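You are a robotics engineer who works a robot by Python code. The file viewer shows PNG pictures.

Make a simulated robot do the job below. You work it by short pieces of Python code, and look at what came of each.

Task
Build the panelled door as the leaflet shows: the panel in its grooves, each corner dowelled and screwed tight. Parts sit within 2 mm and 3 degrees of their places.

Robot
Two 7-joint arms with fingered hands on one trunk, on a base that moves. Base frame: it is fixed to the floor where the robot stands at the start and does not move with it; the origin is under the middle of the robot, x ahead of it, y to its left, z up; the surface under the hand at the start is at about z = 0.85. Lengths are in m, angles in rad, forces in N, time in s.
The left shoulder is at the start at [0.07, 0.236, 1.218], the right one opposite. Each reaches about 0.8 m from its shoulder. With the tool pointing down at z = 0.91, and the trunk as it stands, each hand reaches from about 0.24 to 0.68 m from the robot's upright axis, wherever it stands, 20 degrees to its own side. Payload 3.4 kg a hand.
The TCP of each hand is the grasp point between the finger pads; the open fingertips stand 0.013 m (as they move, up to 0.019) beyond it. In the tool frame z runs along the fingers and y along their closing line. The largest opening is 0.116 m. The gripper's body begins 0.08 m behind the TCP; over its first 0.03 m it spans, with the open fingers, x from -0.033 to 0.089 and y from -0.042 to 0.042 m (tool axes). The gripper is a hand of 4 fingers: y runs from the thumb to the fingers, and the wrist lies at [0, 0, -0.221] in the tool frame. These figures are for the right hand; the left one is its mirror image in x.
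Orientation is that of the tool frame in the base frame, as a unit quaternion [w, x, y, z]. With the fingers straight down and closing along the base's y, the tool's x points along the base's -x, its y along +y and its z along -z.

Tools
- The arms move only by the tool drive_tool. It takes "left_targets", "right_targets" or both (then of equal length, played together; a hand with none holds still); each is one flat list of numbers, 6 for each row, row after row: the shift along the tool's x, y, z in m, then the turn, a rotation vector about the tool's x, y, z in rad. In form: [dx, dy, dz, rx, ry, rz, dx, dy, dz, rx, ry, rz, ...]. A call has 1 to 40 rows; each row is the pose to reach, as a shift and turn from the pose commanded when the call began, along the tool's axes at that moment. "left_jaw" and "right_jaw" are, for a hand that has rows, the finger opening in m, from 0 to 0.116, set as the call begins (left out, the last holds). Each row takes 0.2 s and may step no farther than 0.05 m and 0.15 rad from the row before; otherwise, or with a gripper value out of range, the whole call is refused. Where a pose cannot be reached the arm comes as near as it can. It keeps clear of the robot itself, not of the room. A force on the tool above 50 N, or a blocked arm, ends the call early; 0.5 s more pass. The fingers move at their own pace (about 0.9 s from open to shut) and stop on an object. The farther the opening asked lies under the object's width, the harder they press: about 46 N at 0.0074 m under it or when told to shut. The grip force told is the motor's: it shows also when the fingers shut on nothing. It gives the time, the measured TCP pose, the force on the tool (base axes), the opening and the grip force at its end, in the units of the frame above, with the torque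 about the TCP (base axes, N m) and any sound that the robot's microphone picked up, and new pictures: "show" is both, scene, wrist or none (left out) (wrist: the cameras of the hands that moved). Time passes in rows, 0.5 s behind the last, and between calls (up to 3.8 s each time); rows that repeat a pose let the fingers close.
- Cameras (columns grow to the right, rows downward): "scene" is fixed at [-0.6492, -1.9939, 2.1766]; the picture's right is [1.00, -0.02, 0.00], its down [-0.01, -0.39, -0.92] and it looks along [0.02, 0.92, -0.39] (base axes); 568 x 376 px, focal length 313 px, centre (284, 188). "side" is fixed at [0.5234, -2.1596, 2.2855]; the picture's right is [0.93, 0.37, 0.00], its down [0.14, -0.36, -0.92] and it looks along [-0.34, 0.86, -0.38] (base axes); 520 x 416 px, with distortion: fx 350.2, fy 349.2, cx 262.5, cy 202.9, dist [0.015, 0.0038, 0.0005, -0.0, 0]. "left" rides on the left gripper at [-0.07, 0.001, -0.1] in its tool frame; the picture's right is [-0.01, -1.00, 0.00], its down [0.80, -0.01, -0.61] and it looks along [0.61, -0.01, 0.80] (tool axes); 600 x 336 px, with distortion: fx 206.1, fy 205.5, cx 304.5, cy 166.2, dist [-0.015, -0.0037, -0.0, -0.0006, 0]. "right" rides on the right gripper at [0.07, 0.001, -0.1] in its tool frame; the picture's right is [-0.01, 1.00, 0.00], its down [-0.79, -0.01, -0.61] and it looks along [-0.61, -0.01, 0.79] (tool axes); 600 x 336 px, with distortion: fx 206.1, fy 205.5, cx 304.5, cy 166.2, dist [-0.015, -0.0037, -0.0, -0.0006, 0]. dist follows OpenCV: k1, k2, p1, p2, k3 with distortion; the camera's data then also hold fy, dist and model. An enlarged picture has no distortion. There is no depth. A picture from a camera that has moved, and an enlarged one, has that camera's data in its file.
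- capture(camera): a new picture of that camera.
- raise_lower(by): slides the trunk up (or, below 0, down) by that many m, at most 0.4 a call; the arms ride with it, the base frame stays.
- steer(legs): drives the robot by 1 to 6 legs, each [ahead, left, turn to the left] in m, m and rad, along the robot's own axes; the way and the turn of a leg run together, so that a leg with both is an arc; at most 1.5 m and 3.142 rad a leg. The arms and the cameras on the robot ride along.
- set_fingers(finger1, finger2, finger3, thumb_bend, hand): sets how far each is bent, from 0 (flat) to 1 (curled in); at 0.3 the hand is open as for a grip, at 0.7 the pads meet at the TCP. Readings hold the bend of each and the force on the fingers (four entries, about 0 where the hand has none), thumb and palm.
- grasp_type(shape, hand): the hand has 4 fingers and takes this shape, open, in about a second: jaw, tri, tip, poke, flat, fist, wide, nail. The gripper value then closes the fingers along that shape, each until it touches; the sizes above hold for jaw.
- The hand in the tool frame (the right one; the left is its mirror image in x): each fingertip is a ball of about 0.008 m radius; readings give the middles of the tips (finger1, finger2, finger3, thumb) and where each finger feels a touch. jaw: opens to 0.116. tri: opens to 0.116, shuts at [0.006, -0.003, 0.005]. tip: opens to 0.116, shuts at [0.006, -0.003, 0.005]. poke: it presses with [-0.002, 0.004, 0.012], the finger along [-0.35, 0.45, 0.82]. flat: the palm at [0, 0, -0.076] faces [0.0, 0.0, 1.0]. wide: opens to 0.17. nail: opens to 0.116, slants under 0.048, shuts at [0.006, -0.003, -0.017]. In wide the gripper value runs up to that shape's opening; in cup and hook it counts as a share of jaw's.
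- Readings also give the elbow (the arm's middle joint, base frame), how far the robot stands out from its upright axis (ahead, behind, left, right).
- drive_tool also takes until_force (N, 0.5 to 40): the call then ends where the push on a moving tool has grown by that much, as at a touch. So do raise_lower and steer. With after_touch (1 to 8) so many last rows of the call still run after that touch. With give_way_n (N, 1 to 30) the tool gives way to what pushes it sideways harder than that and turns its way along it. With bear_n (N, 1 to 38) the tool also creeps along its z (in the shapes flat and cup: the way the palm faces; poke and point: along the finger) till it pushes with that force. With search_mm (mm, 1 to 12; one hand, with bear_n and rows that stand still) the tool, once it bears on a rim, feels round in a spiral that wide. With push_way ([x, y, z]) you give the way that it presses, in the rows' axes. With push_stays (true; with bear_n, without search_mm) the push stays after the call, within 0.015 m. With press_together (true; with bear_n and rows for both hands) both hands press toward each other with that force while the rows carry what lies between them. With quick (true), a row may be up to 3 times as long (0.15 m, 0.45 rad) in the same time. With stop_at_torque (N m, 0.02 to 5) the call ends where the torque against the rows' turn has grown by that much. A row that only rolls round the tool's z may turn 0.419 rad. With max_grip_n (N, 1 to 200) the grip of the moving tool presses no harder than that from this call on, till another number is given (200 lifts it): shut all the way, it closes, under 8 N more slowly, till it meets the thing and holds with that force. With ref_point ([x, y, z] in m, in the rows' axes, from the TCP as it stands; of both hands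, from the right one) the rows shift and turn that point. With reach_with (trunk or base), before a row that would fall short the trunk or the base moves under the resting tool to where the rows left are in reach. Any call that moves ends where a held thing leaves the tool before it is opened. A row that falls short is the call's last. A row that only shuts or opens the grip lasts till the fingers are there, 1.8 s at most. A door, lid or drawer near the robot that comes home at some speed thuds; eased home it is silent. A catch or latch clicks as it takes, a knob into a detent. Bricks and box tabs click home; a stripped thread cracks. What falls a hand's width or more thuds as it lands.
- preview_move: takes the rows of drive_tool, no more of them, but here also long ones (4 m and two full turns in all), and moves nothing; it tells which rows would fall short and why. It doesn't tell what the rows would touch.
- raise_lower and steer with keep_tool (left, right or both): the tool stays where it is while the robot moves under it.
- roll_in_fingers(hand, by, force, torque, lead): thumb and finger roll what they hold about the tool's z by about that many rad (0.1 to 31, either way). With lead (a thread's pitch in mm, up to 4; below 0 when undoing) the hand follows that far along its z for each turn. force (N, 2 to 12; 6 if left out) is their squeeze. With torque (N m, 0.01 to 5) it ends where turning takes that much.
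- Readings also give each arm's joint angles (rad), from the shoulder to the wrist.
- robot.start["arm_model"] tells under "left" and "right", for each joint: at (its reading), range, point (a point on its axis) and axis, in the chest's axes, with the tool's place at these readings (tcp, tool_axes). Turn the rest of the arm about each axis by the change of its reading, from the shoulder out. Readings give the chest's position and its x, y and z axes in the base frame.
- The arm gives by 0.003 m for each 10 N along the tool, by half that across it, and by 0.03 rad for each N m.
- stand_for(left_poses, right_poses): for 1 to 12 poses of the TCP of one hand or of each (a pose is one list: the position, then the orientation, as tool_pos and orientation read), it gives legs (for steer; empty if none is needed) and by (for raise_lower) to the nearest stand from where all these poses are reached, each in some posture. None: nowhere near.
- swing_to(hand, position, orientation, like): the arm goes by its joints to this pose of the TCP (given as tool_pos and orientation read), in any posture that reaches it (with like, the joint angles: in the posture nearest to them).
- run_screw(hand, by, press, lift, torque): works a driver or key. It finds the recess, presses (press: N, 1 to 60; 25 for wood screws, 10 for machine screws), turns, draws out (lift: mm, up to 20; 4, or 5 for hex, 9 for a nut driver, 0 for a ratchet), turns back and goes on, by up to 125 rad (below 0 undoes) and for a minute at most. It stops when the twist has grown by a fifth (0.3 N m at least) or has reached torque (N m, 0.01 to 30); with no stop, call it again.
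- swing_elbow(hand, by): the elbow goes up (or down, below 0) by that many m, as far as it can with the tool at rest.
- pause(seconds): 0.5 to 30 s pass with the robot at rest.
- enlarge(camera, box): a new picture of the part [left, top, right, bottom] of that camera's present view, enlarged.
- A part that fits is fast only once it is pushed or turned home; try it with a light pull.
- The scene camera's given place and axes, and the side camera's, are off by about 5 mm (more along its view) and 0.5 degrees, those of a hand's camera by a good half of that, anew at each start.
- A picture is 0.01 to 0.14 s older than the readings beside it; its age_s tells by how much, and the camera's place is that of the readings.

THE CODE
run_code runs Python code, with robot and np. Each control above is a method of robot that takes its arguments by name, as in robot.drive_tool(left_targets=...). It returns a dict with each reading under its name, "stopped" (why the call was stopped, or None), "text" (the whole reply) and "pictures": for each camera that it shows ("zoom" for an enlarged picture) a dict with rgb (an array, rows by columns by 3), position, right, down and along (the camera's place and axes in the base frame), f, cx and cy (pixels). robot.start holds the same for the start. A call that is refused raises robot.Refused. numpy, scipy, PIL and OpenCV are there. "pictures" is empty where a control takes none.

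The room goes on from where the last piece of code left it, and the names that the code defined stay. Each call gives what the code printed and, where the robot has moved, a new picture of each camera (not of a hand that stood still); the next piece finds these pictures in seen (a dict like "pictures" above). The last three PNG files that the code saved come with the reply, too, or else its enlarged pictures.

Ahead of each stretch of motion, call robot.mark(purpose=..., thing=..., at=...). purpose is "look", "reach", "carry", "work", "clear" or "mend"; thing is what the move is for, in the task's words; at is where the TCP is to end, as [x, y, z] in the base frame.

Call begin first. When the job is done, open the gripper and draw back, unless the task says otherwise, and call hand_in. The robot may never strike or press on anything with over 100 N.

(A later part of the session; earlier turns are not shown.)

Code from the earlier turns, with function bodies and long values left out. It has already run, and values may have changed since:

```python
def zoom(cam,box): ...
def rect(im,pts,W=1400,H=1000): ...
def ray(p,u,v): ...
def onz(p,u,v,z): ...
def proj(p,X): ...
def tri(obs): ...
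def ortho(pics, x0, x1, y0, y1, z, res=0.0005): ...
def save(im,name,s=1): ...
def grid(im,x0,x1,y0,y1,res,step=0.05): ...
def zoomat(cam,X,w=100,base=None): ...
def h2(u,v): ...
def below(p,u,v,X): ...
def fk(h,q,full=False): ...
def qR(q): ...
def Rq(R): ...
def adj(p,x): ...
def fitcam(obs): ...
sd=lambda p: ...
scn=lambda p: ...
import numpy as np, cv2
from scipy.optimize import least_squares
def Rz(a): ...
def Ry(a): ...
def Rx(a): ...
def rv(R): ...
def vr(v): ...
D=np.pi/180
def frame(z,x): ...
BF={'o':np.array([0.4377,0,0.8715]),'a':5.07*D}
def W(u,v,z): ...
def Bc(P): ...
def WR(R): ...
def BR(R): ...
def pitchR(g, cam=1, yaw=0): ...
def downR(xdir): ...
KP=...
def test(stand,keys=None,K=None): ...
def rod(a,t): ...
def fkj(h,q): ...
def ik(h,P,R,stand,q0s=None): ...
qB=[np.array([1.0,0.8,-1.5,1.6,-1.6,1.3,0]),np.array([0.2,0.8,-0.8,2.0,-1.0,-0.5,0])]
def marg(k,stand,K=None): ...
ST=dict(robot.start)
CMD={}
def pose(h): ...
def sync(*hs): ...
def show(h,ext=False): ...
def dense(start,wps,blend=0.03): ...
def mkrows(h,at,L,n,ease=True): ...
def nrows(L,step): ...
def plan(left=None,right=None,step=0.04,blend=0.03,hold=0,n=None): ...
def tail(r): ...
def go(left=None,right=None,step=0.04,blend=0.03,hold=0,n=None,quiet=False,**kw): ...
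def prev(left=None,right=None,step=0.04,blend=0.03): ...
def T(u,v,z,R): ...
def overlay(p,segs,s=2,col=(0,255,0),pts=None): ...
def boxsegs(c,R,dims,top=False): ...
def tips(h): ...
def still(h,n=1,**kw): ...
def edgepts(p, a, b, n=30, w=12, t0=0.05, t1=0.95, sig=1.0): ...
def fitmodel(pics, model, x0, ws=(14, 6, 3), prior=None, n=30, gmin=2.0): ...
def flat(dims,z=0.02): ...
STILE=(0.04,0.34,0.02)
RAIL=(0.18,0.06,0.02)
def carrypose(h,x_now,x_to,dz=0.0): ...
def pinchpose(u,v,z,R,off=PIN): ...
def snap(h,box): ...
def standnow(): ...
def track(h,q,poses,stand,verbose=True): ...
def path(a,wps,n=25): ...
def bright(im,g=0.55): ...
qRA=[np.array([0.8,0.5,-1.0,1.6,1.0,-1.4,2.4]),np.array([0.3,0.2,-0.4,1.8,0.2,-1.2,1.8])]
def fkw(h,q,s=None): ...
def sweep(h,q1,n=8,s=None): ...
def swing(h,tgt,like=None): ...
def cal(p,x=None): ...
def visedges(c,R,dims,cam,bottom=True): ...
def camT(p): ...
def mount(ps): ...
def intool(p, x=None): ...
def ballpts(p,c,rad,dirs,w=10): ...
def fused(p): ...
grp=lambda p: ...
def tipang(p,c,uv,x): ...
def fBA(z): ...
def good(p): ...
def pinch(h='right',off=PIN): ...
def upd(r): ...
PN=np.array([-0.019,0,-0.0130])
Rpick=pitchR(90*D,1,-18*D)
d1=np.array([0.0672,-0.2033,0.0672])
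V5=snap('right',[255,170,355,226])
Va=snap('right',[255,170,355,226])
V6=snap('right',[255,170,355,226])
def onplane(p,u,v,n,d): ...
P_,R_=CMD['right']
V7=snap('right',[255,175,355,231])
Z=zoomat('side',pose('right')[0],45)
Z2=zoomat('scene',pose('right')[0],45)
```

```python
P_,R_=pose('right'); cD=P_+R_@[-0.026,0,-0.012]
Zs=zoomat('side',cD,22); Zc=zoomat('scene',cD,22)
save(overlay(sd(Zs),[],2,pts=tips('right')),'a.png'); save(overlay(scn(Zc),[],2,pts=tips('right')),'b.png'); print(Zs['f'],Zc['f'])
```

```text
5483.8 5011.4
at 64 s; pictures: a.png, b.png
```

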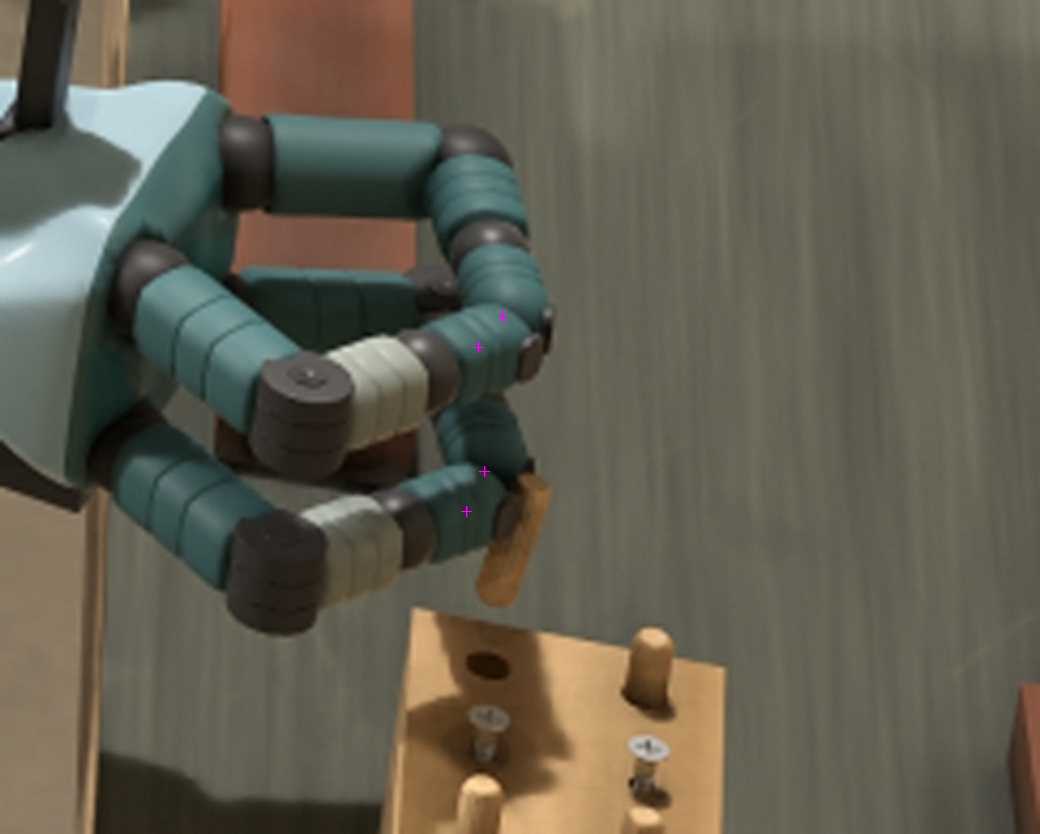

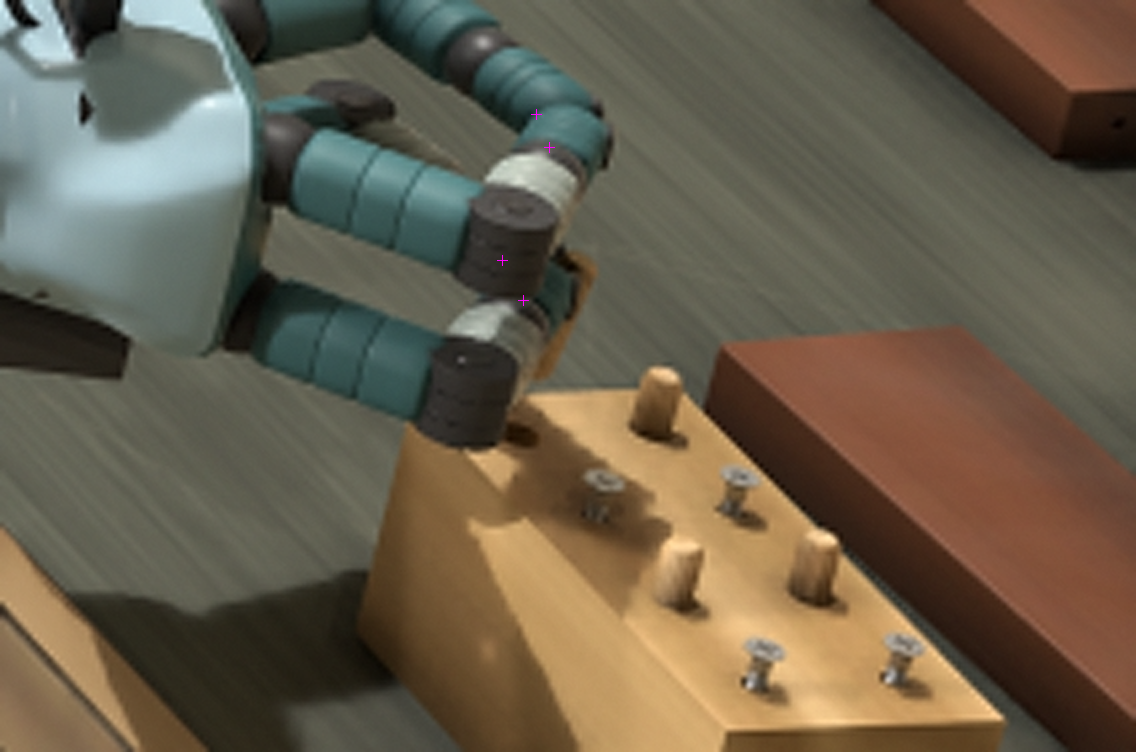

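```python
def basis(d):
    a=np.cross(d,[0,1,0]) if abs(d[1])<0.9 else np.cross(d,[1,0,0]); a/=np.linalg.norm(a); return a,np.cross(d,a)
def circ(c,d,r,n=60):
    a,b=basis(d); th=np.linspace(0,2*np.pi,n); return c+r*(np.cos(th)[:,None]*a+np.sin(th)[:,None]*b)
def dowelpts(c,d,L=0.030,r=0.004,r2=0.0028,ch=0.002):
    # c: centre of the held end, d: towards the free end
    return [circ(c,d,r2),circ(c+d*ch,d,r),circ(c+d*(L-ch),d,r),circ(c+d*L,d,r2)]
def drawpts(im,p,Xs,s=2,col=(0,255,0)):
    for X in Xs:
        for uv in (proj(p,X)+.5)*s-.5: cv2.circle(im,(int(round(uv[0])),int(round(uv[1]))),1,col,-1)
    return im
def to2(p,X): return (proj(p,X)+.5)*2-.5
pt=intool(V7); sv=sd(Zs)
def fd(x):
    c=x[:3]; d=np.array([-1,x[3],x[4]]); d/=np.linalg.norm(d); C=dowelpts(c,d); uv=[to2(pt,k) for k in C]
    res=list((to2(pt,c)-[580,103])/2)+[(uv[1][:,0].min()-503)/2,(uv[1][:,0].max()-659)/2,(uv[2][:,0].min()-513)/2,(uv[2][:,0].max()-655)/2,(max(uv[2][:,1].max(),uv[3][:,1].max())-586)/2]
    a,b=to2(sv,P_+R_@c),to2(sv,P_+R_@(c+0.03*d)); res+=list(((b-a)-np.array([495-534,597-482]))/np.array([2,4]))
    res+=[(c[0]+0.0117)/0.001]
    return np.array(res)
rr=least_squares(fd,[-0.0117,0,-0.0093,0,-0.2],x_scale=[1e-3]*3+[.03]*2); x=rr.x; print(x,rr.fun.round(1),np.degrees(np.arctan(x[3:])))
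dc=x[:3]; dd=np.array([-1,x[3],x[4]]); dd/=np.linalg.norm(dd); print('tip',dc+0.03*dd)
save(drawpts(overlay(pt,[],2),pt,dowelpts(dc,dd)),'a.png')
```

```text
[-0.0111  0.0004 -0.0094 -0.0012 -0.1525] [ 0.3  0.5 -0.5  0.3 -0.3  0.2 -0.4 -1.1  0.3  0.6] [-0.066  -8.6721]
tip [-0.0407  0.0004 -0.0139]
at 64 s; pictures: a.png
```

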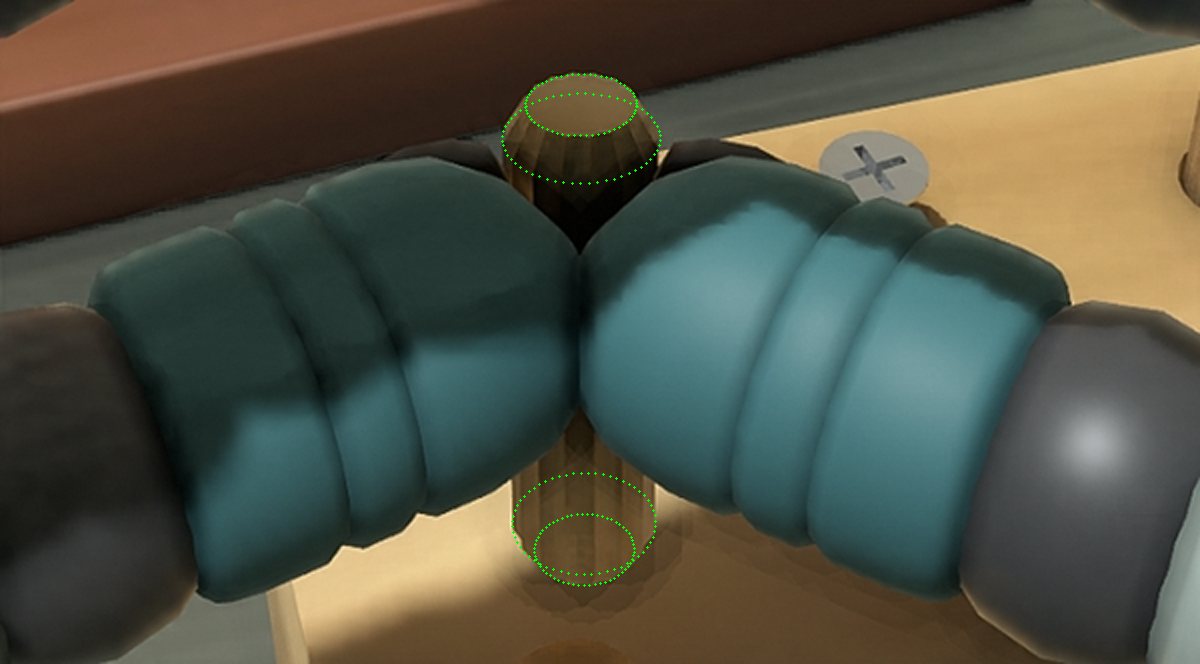

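```python
KP['dowelL']=('right',(0.10,0.235,0.024),pitchR(9*D))
KP['holdL']=('left',(0.03,0.215,0.025),pitchR(35*D,1))
for stand in [(0.14,0.14,18*D,1.33),(0.14,0.14,18*D,1.29),(0.13,0.15,24*D,1.33)]:
    print(np.round(stand,2))
    for k in ['dowelL','railB','railL','drv','drvup','screwup','holdL']:
        h,p,R=KP[k]
        sol=ik(h,W(*p),WR(R),stand,qRA if h=='right' else [np.array([0.5,0.6,-0.9,2.0,0.8,-1.4,-1.0])])
        solB=ik(h,W(*p),WR(R),stand,qB[:1]) if h=='right' else sol
        print('  ',k,sol[0][:3],solB[0][:3])
```

```text
[0.14 0.14 0.31 1.33]
   dowelL (True, 0.27, array([ 0.09, -0.08, -0.66,  1.71, -0.13, -1.73,  2.43])) (True, 0.69, array([ 1.2 ,  0.31, -1.88,  1.71, -2.16,  1.26,  0.24]))
   railB (True, 0.47, array([ 1.1 ,  0.31, -1.34,  0.5 ,  1.28, -1.22,  0.41])) (True, 0.29, array([ 1.17,  0.32, -1.59,  0.5 , -1.64,  1.17, -2.71]))
   railL (True, 0.3, array([ 0.46, -0.01, -0.75,  1.36,  0.3 , -1.7 ,  2.53])) (True, 0.64, array([ 1.15,  0.24, -1.74,  1.36, -1.93,  1.24, -0.13]))
   drv (True, 0.49, array([ 0.97,  1.2 , -1.  ,  1.3 ,  1.37, -1.52,  1.84])) (True, 0.62, array([ 1.38,  1.24, -1.56,  1.3 , -1.58,  1.39, -1.29]))
   drvup (True, 0.46, array([ 1.68,  1.27, -1.7 ,  1.34,  1.61, -1.55,  1.86])) (True, 0.46, array([ 1.69,  1.27, -1.71,  1.34, -1.53,  1.55, -1.28]))
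   screwup (True, 0.25, array([ 1.13,  2.22, -1.12,  2.26,  1.83, -1.48,  1.89])) (True, 0.25, array([ 1.12,  2.22, -1.11,  2.26, -1.31,  1.48, -1.26]))
   holdL (True, 0.52, array([-0.06,  0.26, -1.12,  1.99, -0.43, -1.35, -0.64])) (True, 0.52, array([-0.06,  0.26, -1.12,  1.99, -0.43, -1.35, -0.64]))
[0.14 0.14 0.31 1.29]
   dowelL (True, 0.15, array([ 0.12, -0.11, -0.65,  1.8 , -0.14, -1.86,  2.41])) (True, 0.69, array([ 1.3 ,  0.33, -1.86,  1.8 , -2.08,  1.32,  0.26]))
   railB (True, 0.71, array([ 1.18,  0.44, -1.44,  0.74,  1.36, -1.29,  0.53])) (True, 0.4, array([ 1.25,  0.45, -1.61,  0.74, -1.64,  1.23, -2.6 ]))
   railL (True, 0.22, array([ 0.55,  0.06, -0.83,  1.46,  0.45, -1.79,  2.63])) (True, 0.67, array([ 1.24,  0.27, -1.74,  1.46, -1.86,  1.29, -0.09]))
   drv (True, 0.53, array([ 1.5 ,  1.26, -1.6 ,  1.33,  1.57, -1.47,  1.86])) (True, 0.54, array([ 1.53,  1.26, -1.63,  1.33, -1.56,  1.47, -1.28]))
   drvup (True, 0.38, array([ 1.84,  1.25, -1.79,  1.32,  1.64, -1.63,  1.86])) (True, 0.38, array([ 1.85,  1.25, -1.8 ,  1.33, -1.5 ,  1.62, -1.28]))
   screwup (True, 0.29, array([ 1.09,  2.24, -0.96,  2.22,  1.93, -1.56,  1.87])) (True, 0.29, array([ 1.07,  2.24, -0.95,  2.22, -1.2 ,  1.56, -1.28]))
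   holdL (True, 0.41, array([-0.04,  0.25, -1.13,  2.1 , -0.41, -1.48, -0.68])) (True, 0.41, array([-0.04,  0.25, -1.13,  2.1 , -0.41, -1.48, -0.68]))
[0.13 0.15 0.42 1.33]
   dowelL (True, 0.27, array([-0.01, -0.06, -0.51,  1.82, -0.18, -1.74,  2.37])) (True, 0.67, array([ 1.19,  0.49, -1.86,  1.82, -2.2 ,  1.27,  0.28]))
   railB (True, 0.71, array([ 1.04,  0.57, -1.29,  0.74,  1.28, -1.23,  0.49])) (True, 0.37, array([ 1.15,  0.58, -1.58,  0.74, -1.64,  1.15, -2.63]))
   railL (True, 0.25, array([ 0.34,  0.06, -0.58,  1.49,  0.24, -1.75,  2.48])) (True, 0.78, array([ 1.15,  0.43, -1.72,  1.49, -1.95,  1.23, -0.08]))
   drv (True, 0.52, array([ 0.68,  1.35, -0.73,  1.32,  1.41, -1.49,  1.8 ])) (True, 0.63, array([ 1.26,  1.41, -1.46,  1.32, -1.57,  1.38, -1.33]))
   drvup (True, 0.42, array([ 1.47,  1.44, -1.45,  1.36,  1.55, -1.59,  1.82])) (True, 0.43, array([ 1.61,  1.44, -1.61,  1.36, -1.57,  1.57, -1.32]))
   screwup (True, 0.22, array([ 1.34,  2.35, -1.28,  2.23,  1.77, -1.57,  1.81])) (True, 0.21, array([ 1.33,  2.35, -1.28,  2.23, -1.36,  1.56, -1.34]))
   holdL (True, 0.57, array([ 0.02,  0.16, -1.18,  1.88, -0.39, -1.34, -0.68])) (True, 0.57, array([ 0.02,  0.16, -1.18,  1.88, -0.39, -1.34, -0.68]))
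at 64 s; pictures: none, as the robot has not moved
```

```python
def drive(x,y,a,**kw):
    x0,y0,a0=ST['robot x, y, heading']; th=a-a0
    v=Rz(-(a0+th/2))[:2,:2]@np.array([x-x0,y-y0])/np.sinc(th/2/np.pi)
    r=upd(robot.steer(legs=[[float(v[0]),float(v[1]),float(th)]],**kw)); sync(); print('base',ST['robot x, y, heading'],'stopped',r['stopped'],tail(r)); return r
P_,R_=CMD['right']
r=go(right=[(P_+[0,0,0.035],R_)],step=0.02)
r=drive(0.13,0.15,22*D); show('left'); show('right',1); print(ST.get('right_touch'))
```

```text
right B [ 0.0782 -0.2089  0.1556] z [ 0.953 -0.303 -0.001] x [0.002 0.001 1.   ] F [-0.   0.7  0.3] T [-0.01 -0.03  0.02] w 0.0 gf 4.8 q [-0.09  0.4  -0.6   1.83  1.81  0.87  0.06]
   err mm [-1.8 -0.5  1.8] rot [-0.001  0.002  0.006]
stopped: None | right joints allow a turn about the tool's z of: [2.967, -3.142]
base [0.1255, 0.1502, 0.395] stopped None 
left B [0.0325 0.4664 0.1502] z [ 0.418  0.079 -0.905] x [0.89  0.166 0.426] F [-1.2  0.2  0. ] T [-0.02  0.03  0.01] w 0.052 gf 0.0 q [ 1.17  1.13 -1.59  2.41  0.74 -1.3  -0.3 ]
right B [0.2732 0.1465 0.1555] z [0.996 0.084 0.001] x [-0.001  0.     1.   ] F [ 0.2 -0.  -0.6] T [ 0.05 -0.02 -0.02] w 0.0 gf 4.5 q [-0.09  0.4  -0.6   1.83  1.8   0.87  0.07]
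   tips [[0.019, 0.0069, -0.0187], [-0.019, 0.0068, -0.0164], [-0.0183, -0.0073, -0.0173], [0.0191, -0.0061, -0.018]] bend [0.76, 0.75, 0.76, 0.55] ff [0.0, 3.6, 3.6, 0.0, 0.0, 0.0]
[None, [-0.0235, 0.004, -0.0105], [-0.0233, -0.0031, -0.0097], None]
at 68 s; pictures: scene, right, left, side
```

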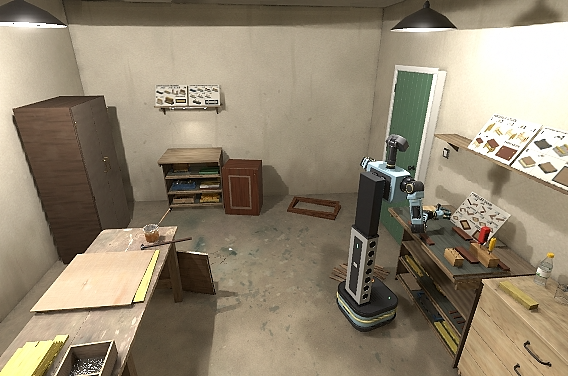

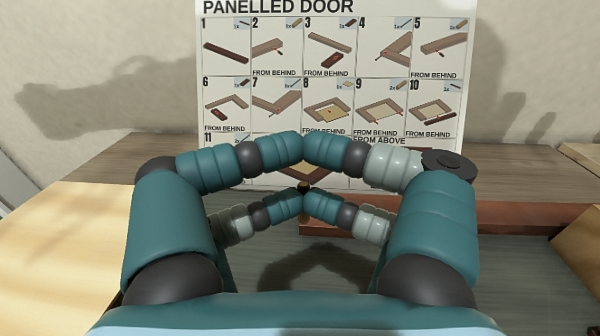

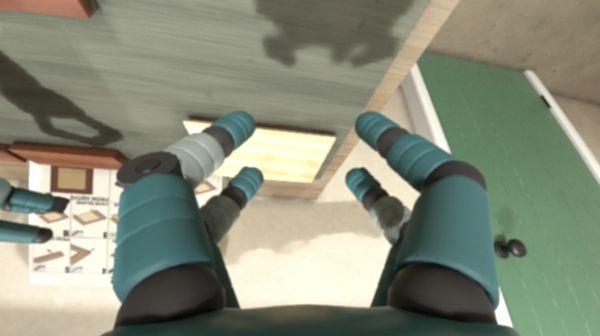

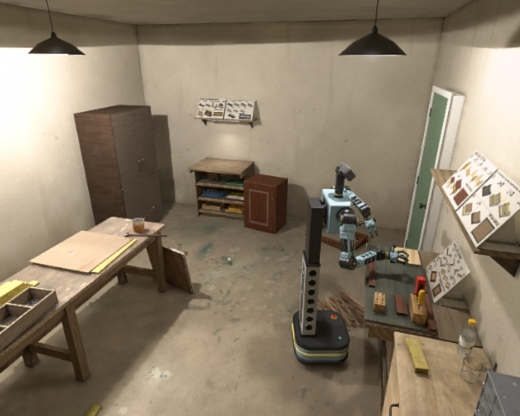

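```python
RBx=(0.357,0.0615,90*D); PANx=(0.289,0.429,0)
Vr=snap('right',[280,180,600,290]); Vl=snap('left',[150,90,400,230])
PANEL=(0.19,0.23,0.005)
save(np.vstack([overlay(good(Vr),flat(RAIL)(RBx),1),overlay(Vl,flat(PANEL,0.0175)(PANx),1)]),'a.png')
Rins=pitchR(8.7*D); TIPD=dc+0.03*dd
preins=pinchpose(0.085,0.235,0.06,Rins,TIPD)
sA_=ik('right',*preins,standnow(),qRA)[0]; sB_=ik('right',*preins,standnow(),qB[:1])[0]; print(sA_,sB_)
sweep('right',sA_[2]); print(); sweep('right',sB_[2])
r=prev(right=[T(0.24,0.16,0.16,pitchR(70*D,1,35*D)),T(0.16,0.22,0.12,pitchR(25*D,1,20*D)),preins])
```

```text
(True, 0.19, array([ 0.26,  0.12, -0.66,  1.78,  0.13, -1.82,  2.55]), 0.01164298027379313) (True, 0.72, array([ 1.26,  0.49, -1.82,  1.78, -2.09,  1.28,  0.16]), 0.0007587442574131126)
0.0 tcp [0.271 0.148 0.157] z [1.   0.08 0.  ] x [-0. -0.  1.] elbow [-0.13 -0.11  0.2 ]
0.12 tcp [0.257 0.237 0.196] z [0.9  0.42 0.13] x [-0.05 -0.2   0.98] elbow [-0.12 -0.1   0.2 ]
0.25 tcp [0.221 0.312 0.21 ] z [0.7  0.7  0.13] x [ 0.08 -0.27  0.96] elbow [-0.11 -0.09  0.19]
0.38 tcp [0.177 0.366 0.197] z [0.47 0.88 0.01] x [ 0.28 -0.16  0.95] elbow [-0.11 -0.08  0.19]
0.5 tcp [0.14  0.392 0.16 ] z [ 0.28  0.94 -0.22] x [0.47 0.06 0.88] elbow [-0.1  -0.06  0.19]
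0.62 tcp [0.118 0.388 0.114] z [ 0.16  0.86 -0.49] x [0.64 0.3  0.71] elbow [-0.09 -0.05  0.19]
0.75 tcp [0.114 0.355 0.073] z [ 0.12  0.65 -0.75] x [0.79 0.4  0.47] elbow [-0.08 -0.04  0.19]
0.88 tcp [0.121 0.301 0.051] z [ 0.13  0.35 -0.93] x [0.92 0.3  0.24] elbow [-0.07 -0.03  0.2 ]
1.0 tcp [0.129 0.237 0.055] z [ 0.16  0.   -0.99] x [0.99 0.   0.16] elbow [-0.07 -0.01  0.2 ]

0.0 tcp [0.271 0.148 0.157] z [1.   0.08 0.  ] x [-0. -0.  1.] elbow [-0.13 -0.11  0.2 ]
0.12 tcp [0.246 0.216 0.285] z [0.85 0.23 0.47] x [-0.51  0.17  0.84] elbow [-0.09 -0.1   0.2 ]
0.25 tcp [0.16  0.28  0.381] z [0.46 0.39 0.8 ] x [-0.89  0.21  0.4 ] elbow [-0.05 -0.09  0.21]
0.38 tcp [0.038 0.326 0.414] z [-0.1   0.5   0.86] x [-0.97  0.13 -0.18] elbow [-0.02 -0.08  0.23]
0.5 tcp [-0.077  0.345  0.37 ] z [-0.62  0.51  0.6 ] x [-0.7  -0.01 -0.71] elbow [ 0.01 -0.07  0.25]
0.62 tcp [-0.138  0.335  0.268] z [-0.9   0.43  0.09] x [-0.16 -0.13 -0.98] elbow [ 0.04 -0.06  0.27]
0.75 tcp [-0.117  0.305  0.15 ] z [-0.83  0.27 -0.48] x [ 0.45 -0.18 -0.88] elbow [ 0.07 -0.06  0.3 ]
0.88 tcp [-0.018  0.266  0.065] z [-0.43  0.11 -0.9 ] x [ 0.89 -0.13 -0.44] elbow [ 0.09 -0.05  0.34]
1.0 tcp [0.127 0.234 0.051] z [ 0.15 -0.   -0.99] x [0.99 0.01 0.15] elbow [ 0.1  -0.05  0.37]
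right hand would fall short: row 8, 9, 10, 11, 12, 13, 14, 15, 16, 17, 18 (row 8: joint 5 at its end (1 is at the shoulder); short by 0.013 m and 0.105 rad; another posture of the arm reaches the last pose; with reach_with the robot looks for a place from which the rows are in reach) | right fingertips at the last pose, as now bent (base frame): [[0.56, 0.241, 0.944], [0.523, 0.238, 0.937], [0.522, 0.252, 0.937], [0.559, 0.254, 0.944]]
at 68 s; pictures: scene, right, side, a.png
```

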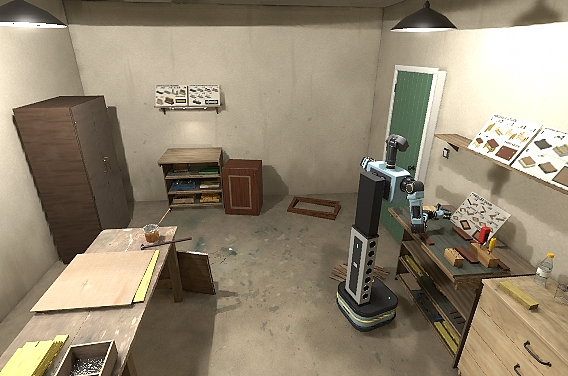

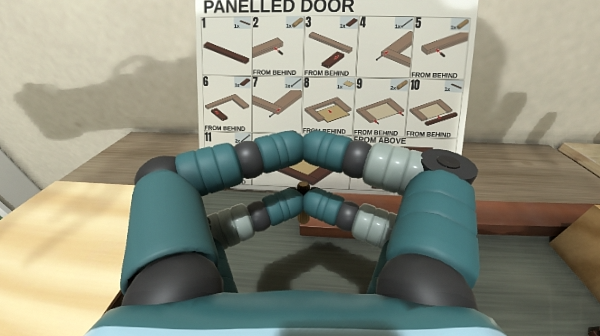

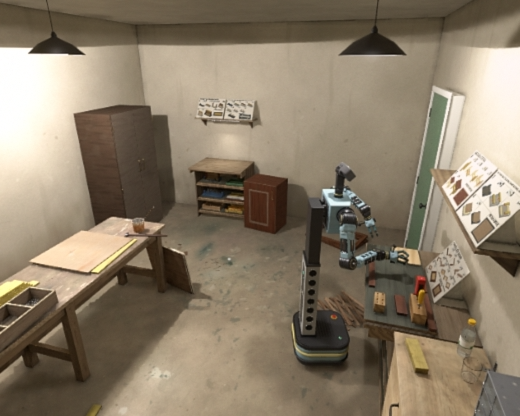

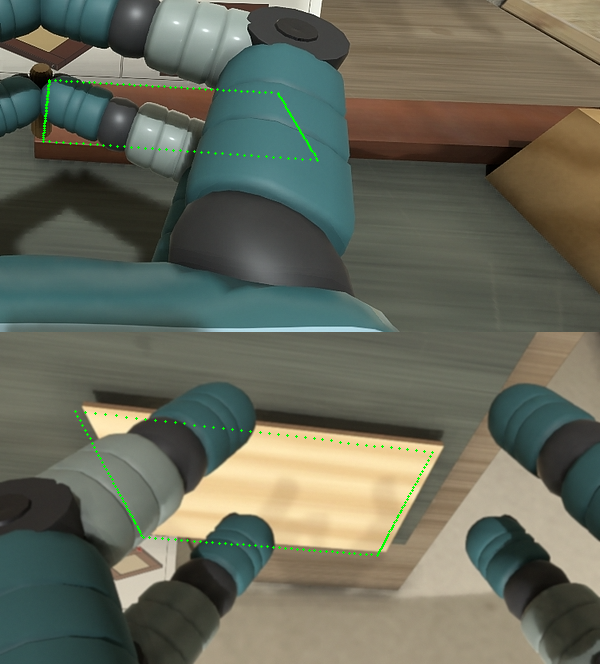

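```python
PL=np.array([-0.019,0,0.005])
for al in (50,60,75):
    bs=pinchpose(0.012,0.235,0.011,pitchR(al*D,1),PL)
    q=track('left',ST['left_joint angles'],path(pose('left'),[bs]),standnow())
    P,R,ps=fkw('left',q); print(al,'elbow',Bc(ps[3]),'wrist',Bc(ps[5]))
    r=prev(left=[pinchpose(-0.03,0.30,0.06,pitchR(al*D,1),PL),bs])
```

```text
end q [ 0.5   0.37 -1.76  1.93 -0.45 -1.4  -0.03] worst err 0.01 min margin 0.11
50 elbow [-0.2056  0.5301  0.2228] wrist [-0.1492  0.2351  0.1711]
every row is in reach | left fingertips at the last pose, as now bent (base frame): [[0.43, 0.203, 0.882], [0.455, 0.205, 0.911], [0.449, 0.273, 0.911], [0.424, 0.271, 0.882]]
  end q [ 0.39  0.38 -1.76  1.86 -0.74 -1.35  0.04] worst err 0.01 min margin 0.09
60 elbow [-0.2333  0.5257  0.2114] wrist [-0.1746  0.2351  0.1406]
every row is in reach | left fingertips at the last pose, as now bent (base frame): [[0.43, 0.203, 0.882], [0.449, 0.205, 0.915], [0.443, 0.273, 0.915], [0.424, 0.271, 0.882]]
  end q [ 0.27  0.36 -1.76  1.69 -1.16 -1.32  0.24] worst err 0.01 min margin 0.08
75 elbow [-0.2602  0.5123  0.2004] wrist [-0.2018  0.2351  0.0879]
every row is in reach | left fingertips at the last pose, as now bent (base frame): [[0.43, 0.203, 0.882], [0.44, 0.204, 0.919], [0.434, 0.272, 0.919], [0.424, 0.271, 0.882]]
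at 68 s; pictures: scene, side
```

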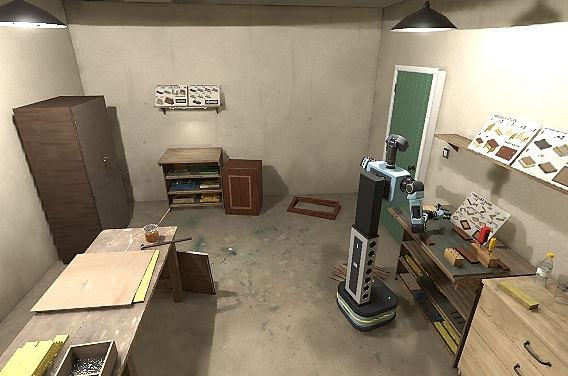

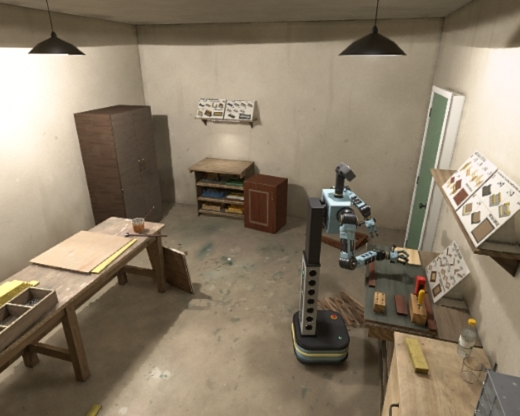

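```python
preins=pinchpose(0.09,0.235,0.05,Rins,TIPD)
sA_=ik('right',*preins,standnow(),qRA)[0]
r=swing('right',preins,sA_[2]); show('right',1); print(ST.get('right_touch'))
Va=snap('right',[200,120,420,290]); save(overlay(good(Va),flat(STILE)([0.04,0.111,0]),2),'a.png')
V7=snap('right',[255,175,355,231]); pt=intool(V7); save(drawpts(overlay(pt,[],2),pt,dowelpts(dc,dd)),'b.png')
```

```text
right B [0.1319 0.2361 0.0436] z [ 0.15   0.001 -0.989] x [0.989 0.002 0.15 ] F [-0.6  0.3  0.4] T [-0.01 -0.02 -0.04] w 0.0 gf 5.0 q [ 0.14 -0.05 -0.5   1.75 -0.09 -1.79  2.35]
   err mm [-0.5  0.7  1.2] rot [0.001 0.001 0.002] stopped: None | heard: thud
right B [0.1319 0.2361 0.0436] z [ 0.15   0.001 -0.989] x [0.989 0.002 0.15 ] F [-0.6  0.3  0.4] T [-0.01 -0.02 -0.04] w 0.0 gf 5.0 q [ 0.14 -0.05 -0.5   1.75 -0.09 -1.79  2.35]
   tips [[0.0198, 0.0067, -0.0182], [-0.0186, 0.0052, -0.0182], [-0.0189, -0.006, -0.0179], [0.0191, -0.0061, -0.018]] bend [0.76, 0.76, 0.77, 0.55] ff [0.0, 0.0, 0.0, 0.1, 0.0, 0.0]
None
at 71 s; pictures: scene, right, side, a.png, b.png
```

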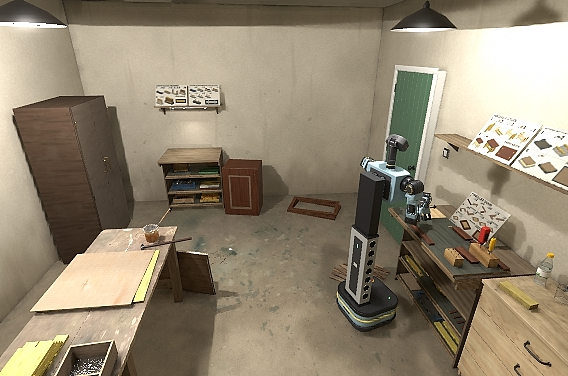

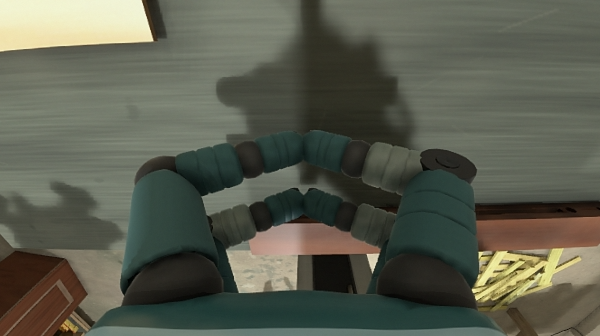

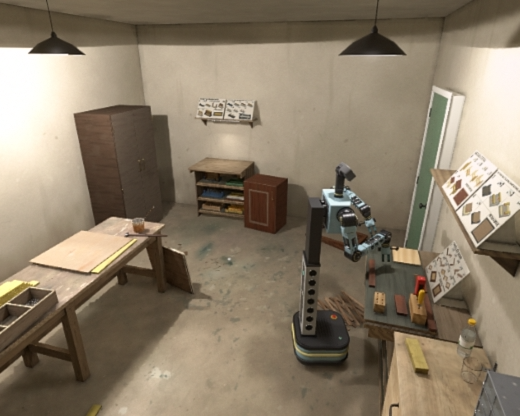

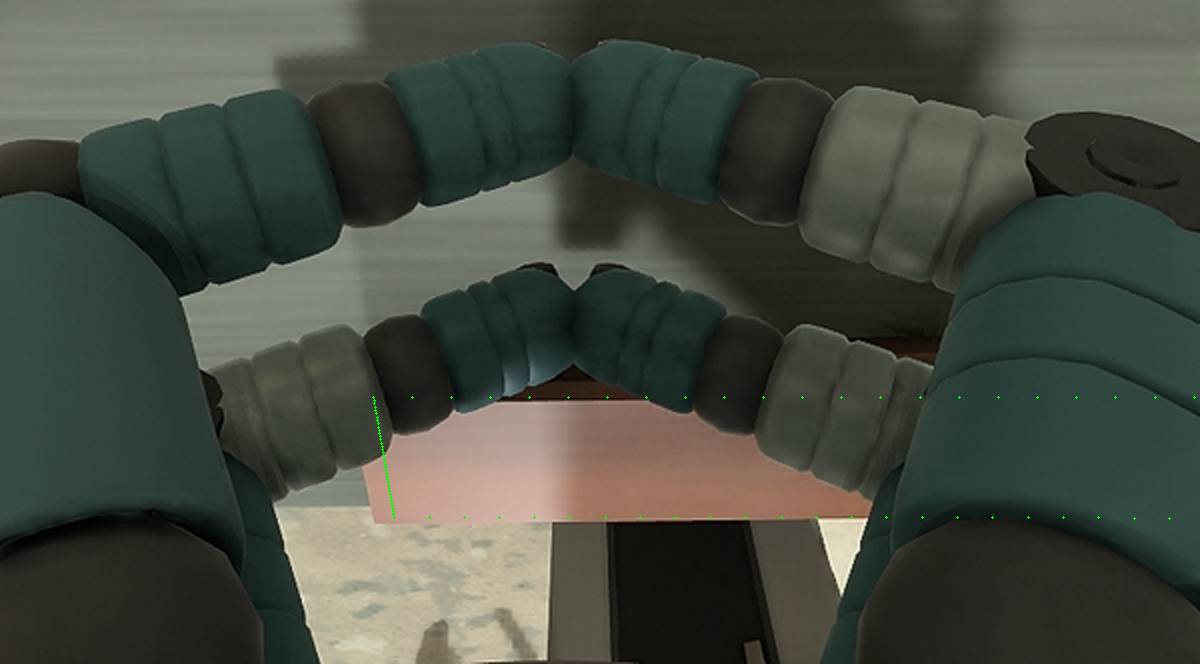

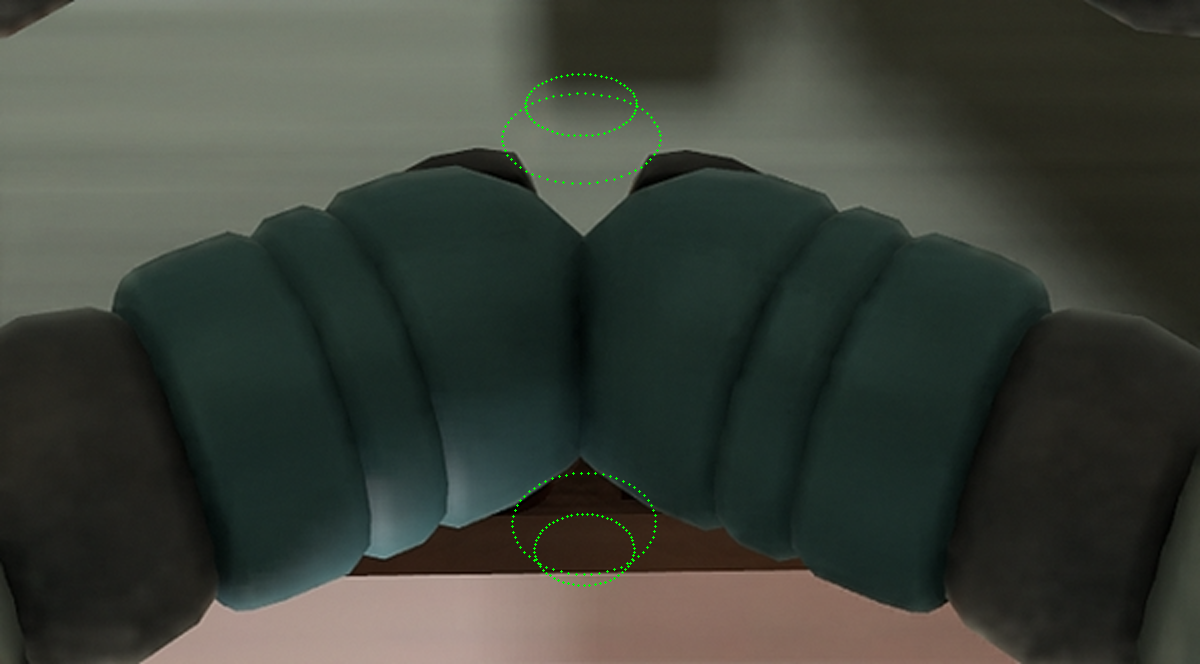

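```python
Z=zoomat('side',W(0.2,0.3,0),90); save(Z,'a.png',2)
Z2=zoomat('scene',W(0.25,0.25,0),80); save(Z2,'b.png',2)
Vl=zoom('left',[0,0,600,336]); save(Vl,'c.png',2)
```

```text
at 71 s; pictures: a.png, b.png, c.png
```

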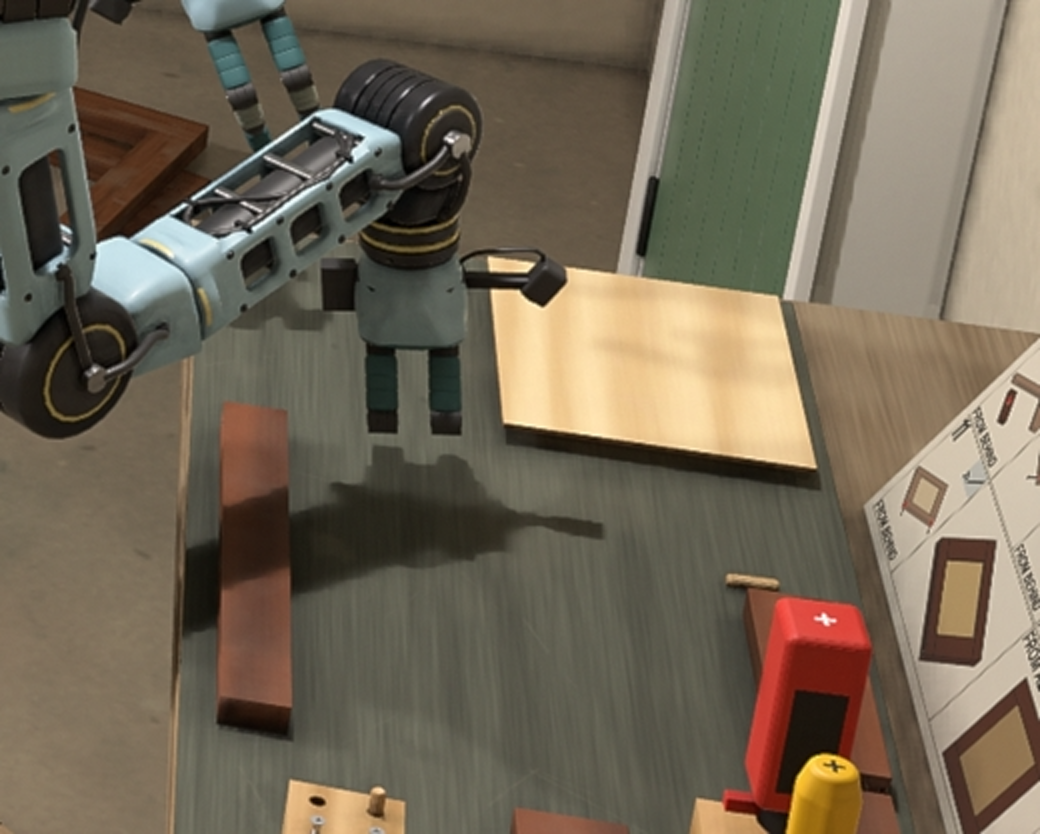

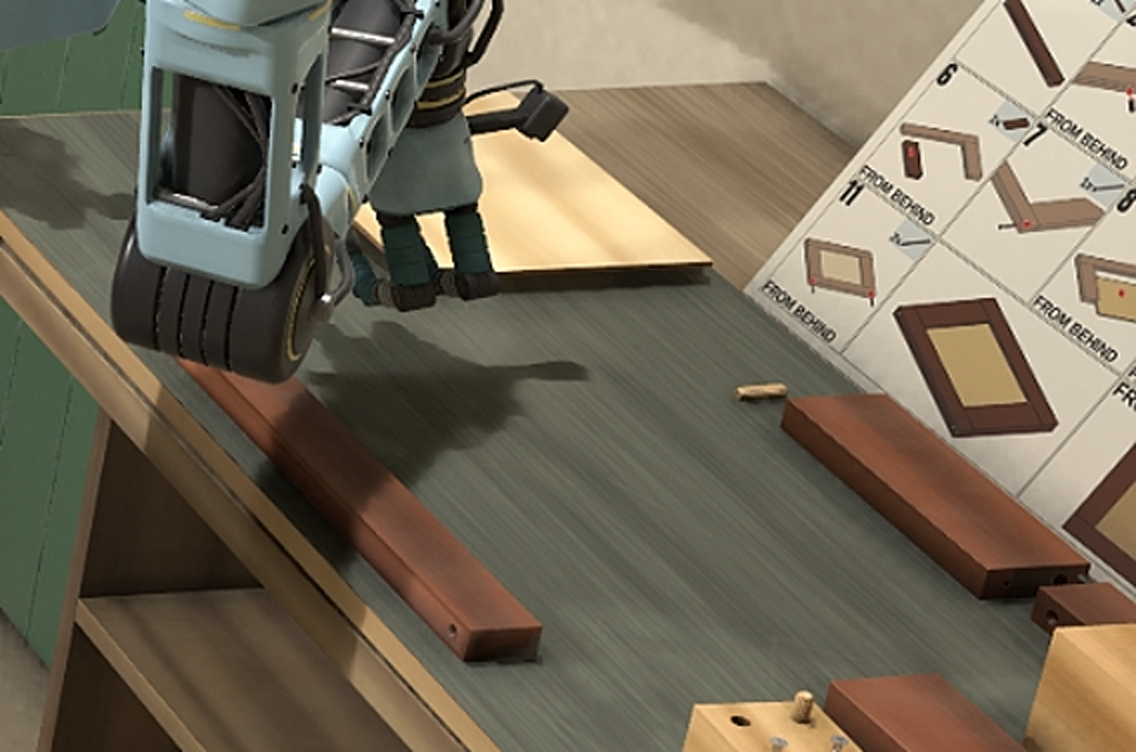

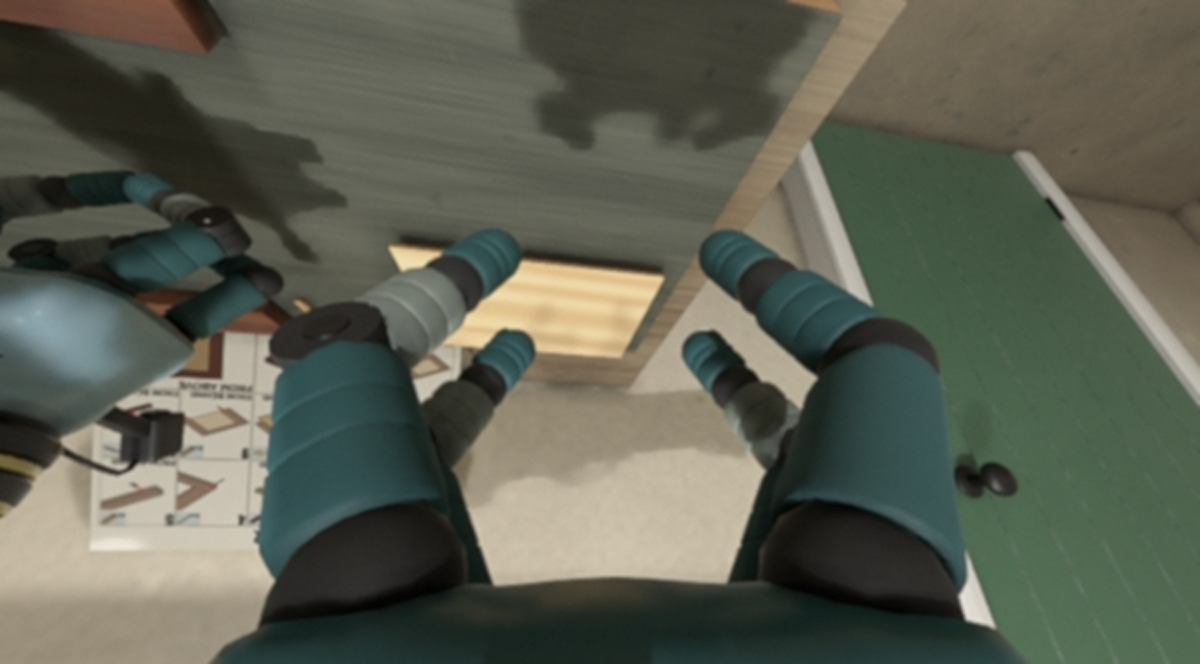

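```python
BF0=dict(BF)
def Bc0(P): return (np.asarray(P,float)-BF0['o'])@Rz(BF0['a'])
def W0(u,v,z): return BF0['o']+Rz(BF0['a'])@np.array([u,v,z],float)
ea=[Bc0(onz(sd(Z),*h2(*q),0.8755)) for q in[(727,580),(778,584)]]; eb=[Bc0(onz(scn(Z2),*h2(*q),0.8755)) for q in[(737,394),(787,389)]]
print(ea,eb)
print('stile ends by side',[Bc0(onz(sd(Z),*h2(*q),0.8915)) for q in[(224,404),(287,410),(218,701),(292,708)]])
Vb=snap('right',[470,190,600,265]); Vc=snap('right',[90,0,220,72]); Vd=snap('right',[235,205,375,283])
def stile_edges(x,p=None):
    S=flat(STILE)(x); return S
xs=fitmodel([good(Vb),good(Vd)],flat(STILE),[0.039,0.116,0.003],ws=(8,4,2))
save(np.vstack([np.hstack([overlay(good(Vb),flat(STILE)(xs),1),overlay(good(Vd),flat(STILE)(xs),1)]),np.hstack([Vc['rgb'],Vc['rgb']*0])]),'a.png')
for zc in(1.33,1.25,1.2):
    s=list(standnow()); s[3]=zc; print(zc,ik('right',*T(0.354,0.19,0.0,pitchR(0)),s,qRA)[0])
```

```text
[array([0.3202, 0.182 , 0.004 ]), array([0.3499, 0.1863, 0.004 ])] [array([0.3225, 0.1836, 0.004 ]), array([0.3547, 0.186 , 0.004 ])]
stile ends by side [array([0.0187, 0.2798, 0.02  ]), array([0.0583, 0.2838, 0.02  ]), array([ 0.0197, -0.0624,  0.02  ]), array([ 0.0609, -0.0572,  0.02  ])]
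fit [0.0404 0.1165 0.018 ] n 31 inl 30 med 0.05
1.33 (False, 0.17, array([ 1.05, -0.06, -0.23,  0.2 ,  0.18, -1.19,  1.99]), 5.42606911169402)
1.25 (True, 0.29, array([ 1.26,  0.08, -1.39,  0.33,  1.32, -1.33,  2.12]), 0.02494846405639211)
1.2 (True, 0.57, array([ 1.32,  0.23, -1.4 ,  0.62,  1.34, -1.44,  2.26]), 0.003920584059100969)
at 71 s; pictures: a.png
```

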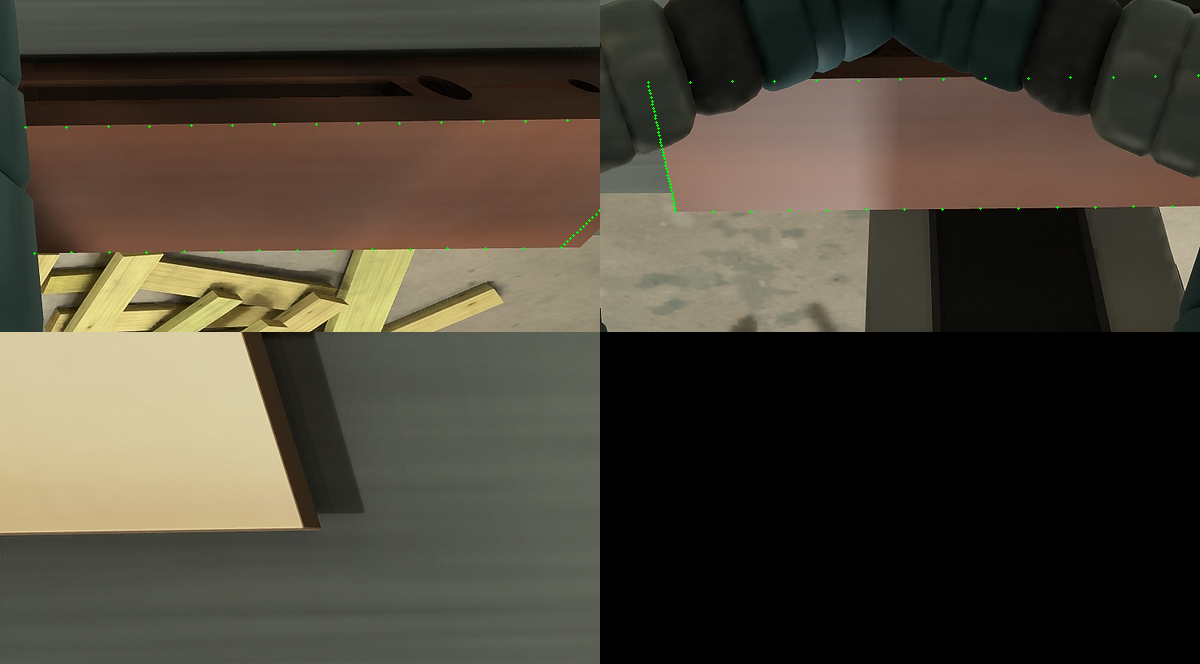

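```python
def reloc(true,seen_):
    # a thing whose bench pose is `true` (u,v,yaw) is seen at `seen_` in the present bench frame
    Pw=W(seen_[0],seen_[1],0); BF['a']=BF['a']+seen_[2]-true[2]; BF['o']=Pw-Rz(BF['a'])@np.array([true[0],true[1],0]); print('BF',BF['o'],np.degrees(BF['a']))
reloc((0.0395,0.111,0.005),(0.0404,0.114,0.018))
print('panel corner',Bc(onz(good(Vc),302,528-332,0.8715+0.0175)),Bc(below(good(Vc),320,529-332,onz(good(Vc),302,528-332,0.8715+0.0175))))
KP['lying']=('right',(0.361,0.245,0.0),pitchR(0)); KP['dowelL']=('right',(0.085,0.235,0.0),pitchR(0))
b=pinchpose(0.012,0.235,0.011,pitchR(55*D,1),PL); KP['holdL']=('left',tuple(Bc(b[0])),pitchR(55*D,1))
for stand in [(0.15,0.19,22*D,1.24),(0.15,0.20,18*D,1.24),(0.155,0.22,15*D,1.24),(0.145,0.17,28*D,1.24),(0.155,0.22,15*D,1.28)]:
    print(np.round(stand,2))
    for k in ['lying','dowelL','railB','railL','drv','holdL']:
        h,p,R=KP[k]
        sol=ik(h,W(*p),WR(R),stand,qRA if h=='right' else [np.array([0.4,0.38,-1.76,1.9,-0.6,-1.35,0.0])])
        print('  ',k,sol[0][:3])
```

```text
BF [0.4398 0.0027 0.8715] 5.814845133670071
panel corner [0.1967 0.3154 0.0175] [0.1967 0.3154 0.0137]
[0.15 0.19 0.38 1.24]
   lying (True, 0.54, array([ 1.27,  0.15, -1.45,  0.58,  1.34, -1.36,  2.29]))
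   dowelL (True, 0.06, array([ 0.37,  0.4 , -0.86,  2.05,  0.58, -1.95,  2.88]))
   railB (True, 0.68, array([ 1.27,  0.83, -1.54,  1.18,  1.46, -1.33,  0.64]))
   railL (True, 0.12, array([ 0.65,  0.43, -0.95,  1.84,  0.79, -1.84,  2.88]))
   drv (True, 0.66, array([-0.46,  1.91,  0.16,  1.35,  1.94, -1.34,  1.69]))
   holdL (True, 0.38, array([-0.2 ,  0.25, -1.31,  2.14, -0.93, -1.3 , -0.58]))
[0.15 0.2  0.31 1.24]
   lying (True, 0.2, array([ 1.29, -0.09, -1.43,  0.23,  1.34, -1.33,  2.11]))
   dowelL (True, 0.09, array([ 0.44,  0.39, -0.93,  2.02,  0.62, -1.92,  2.88]))
   railB (True, 0.67, array([ 1.29,  0.72, -1.54,  1.07,  1.45, -1.34,  0.58]))
   railL (True, 0.14, array([ 0.71,  0.39, -1.02,  1.79,  0.82, -1.82,  2.86]))
   drv (True, 0.42, array([ 1.7 ,  1.34, -1.69,  1.27,  1.6 , -1.58,  1.71]))
   holdL (True, 0.38, array([-0.22,  0.24, -1.3 ,  2.13, -0.98, -1.33, -0.54]))
[0.16 0.22 0.26 1.24]
   lying (True, 0.25, array([ 1.29, -0.09, -1.45,  0.29,  1.35, -1.34,  2.11]))
   dowelL (True, 0.11, array([ 0.47,  0.42, -0.98,  2.04,  0.66, -1.9 ,  2.87]))
   railB (True, 0.67, array([ 1.29,  0.67, -1.55,  1.04,  1.46, -1.34,  0.54]))
   railL (True, 0.15, array([ 0.74,  0.41, -1.07,  1.81,  0.85, -1.8 ,  2.85]))
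   drv (True, 0.43, array([ 1.71,  1.26, -1.72,  1.2 ,  1.61, -1.57,  1.66]))
   holdL (True, 0.42, array([-0.22,  0.2 , -1.34,  2.1 , -1.03, -1.39, -0.49]))
[0.14 0.17 0.49 1.24]
   lying (True, 0.61, array([ 1.22,  0.31, -1.35,  0.73,  1.27, -1.4 ,  2.38]))
   dowelL (True, 0.03, array([ 0.28,  0.39, -0.74,  2.08,  0.52, -1.97,  2.88]))
   railB (True, 0.66, array([ 1.17,  0.97, -1.41,  1.27,  1.41, -1.35,  0.69]))
   railL (True, 0.1, array([ 0.57,  0.46, -0.84,  1.87,  0.76, -1.87,  2.9 ]))
   drv (True, 0.33, array([-0.48,  1.48,  0.6 ,  1.44,  1.48, -1.68,  1.77]))
   holdL (True, 0.37, array([-0.08,  0.28, -1.35,  2.14, -0.8 , -1.28, -0.6 ]))
[0.16 0.22 0.26 1.28]
   lying (False, 0.17, array([ 1.14, -0.18, -0.56,  0.2 ,  0.45, -1.3 ,  2.02]))
   dowelL (True, 0.13, array([ 0.25,  0.31, -0.83,  1.96,  0.41, -1.88,  2.67]))
   railB (True, 0.71, array([ 1.18,  0.61, -1.46,  0.94,  1.38, -1.3 ,  0.49]))
   railL (True, 0.21, array([ 0.56,  0.33, -0.95,  1.74,  0.65, -1.79,  2.72]))
   drv (True, 0.39, array([ 1.13,  1.23, -1.05,  1.19,  1.4 , -1.61,  1.65]))
   holdL (True, 0.53, array([-0.2 ,  0.22, -1.33,  1.98, -1.03, -1.33, -0.37]))
at 71 s; pictures: none, as the robot has not moved
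```

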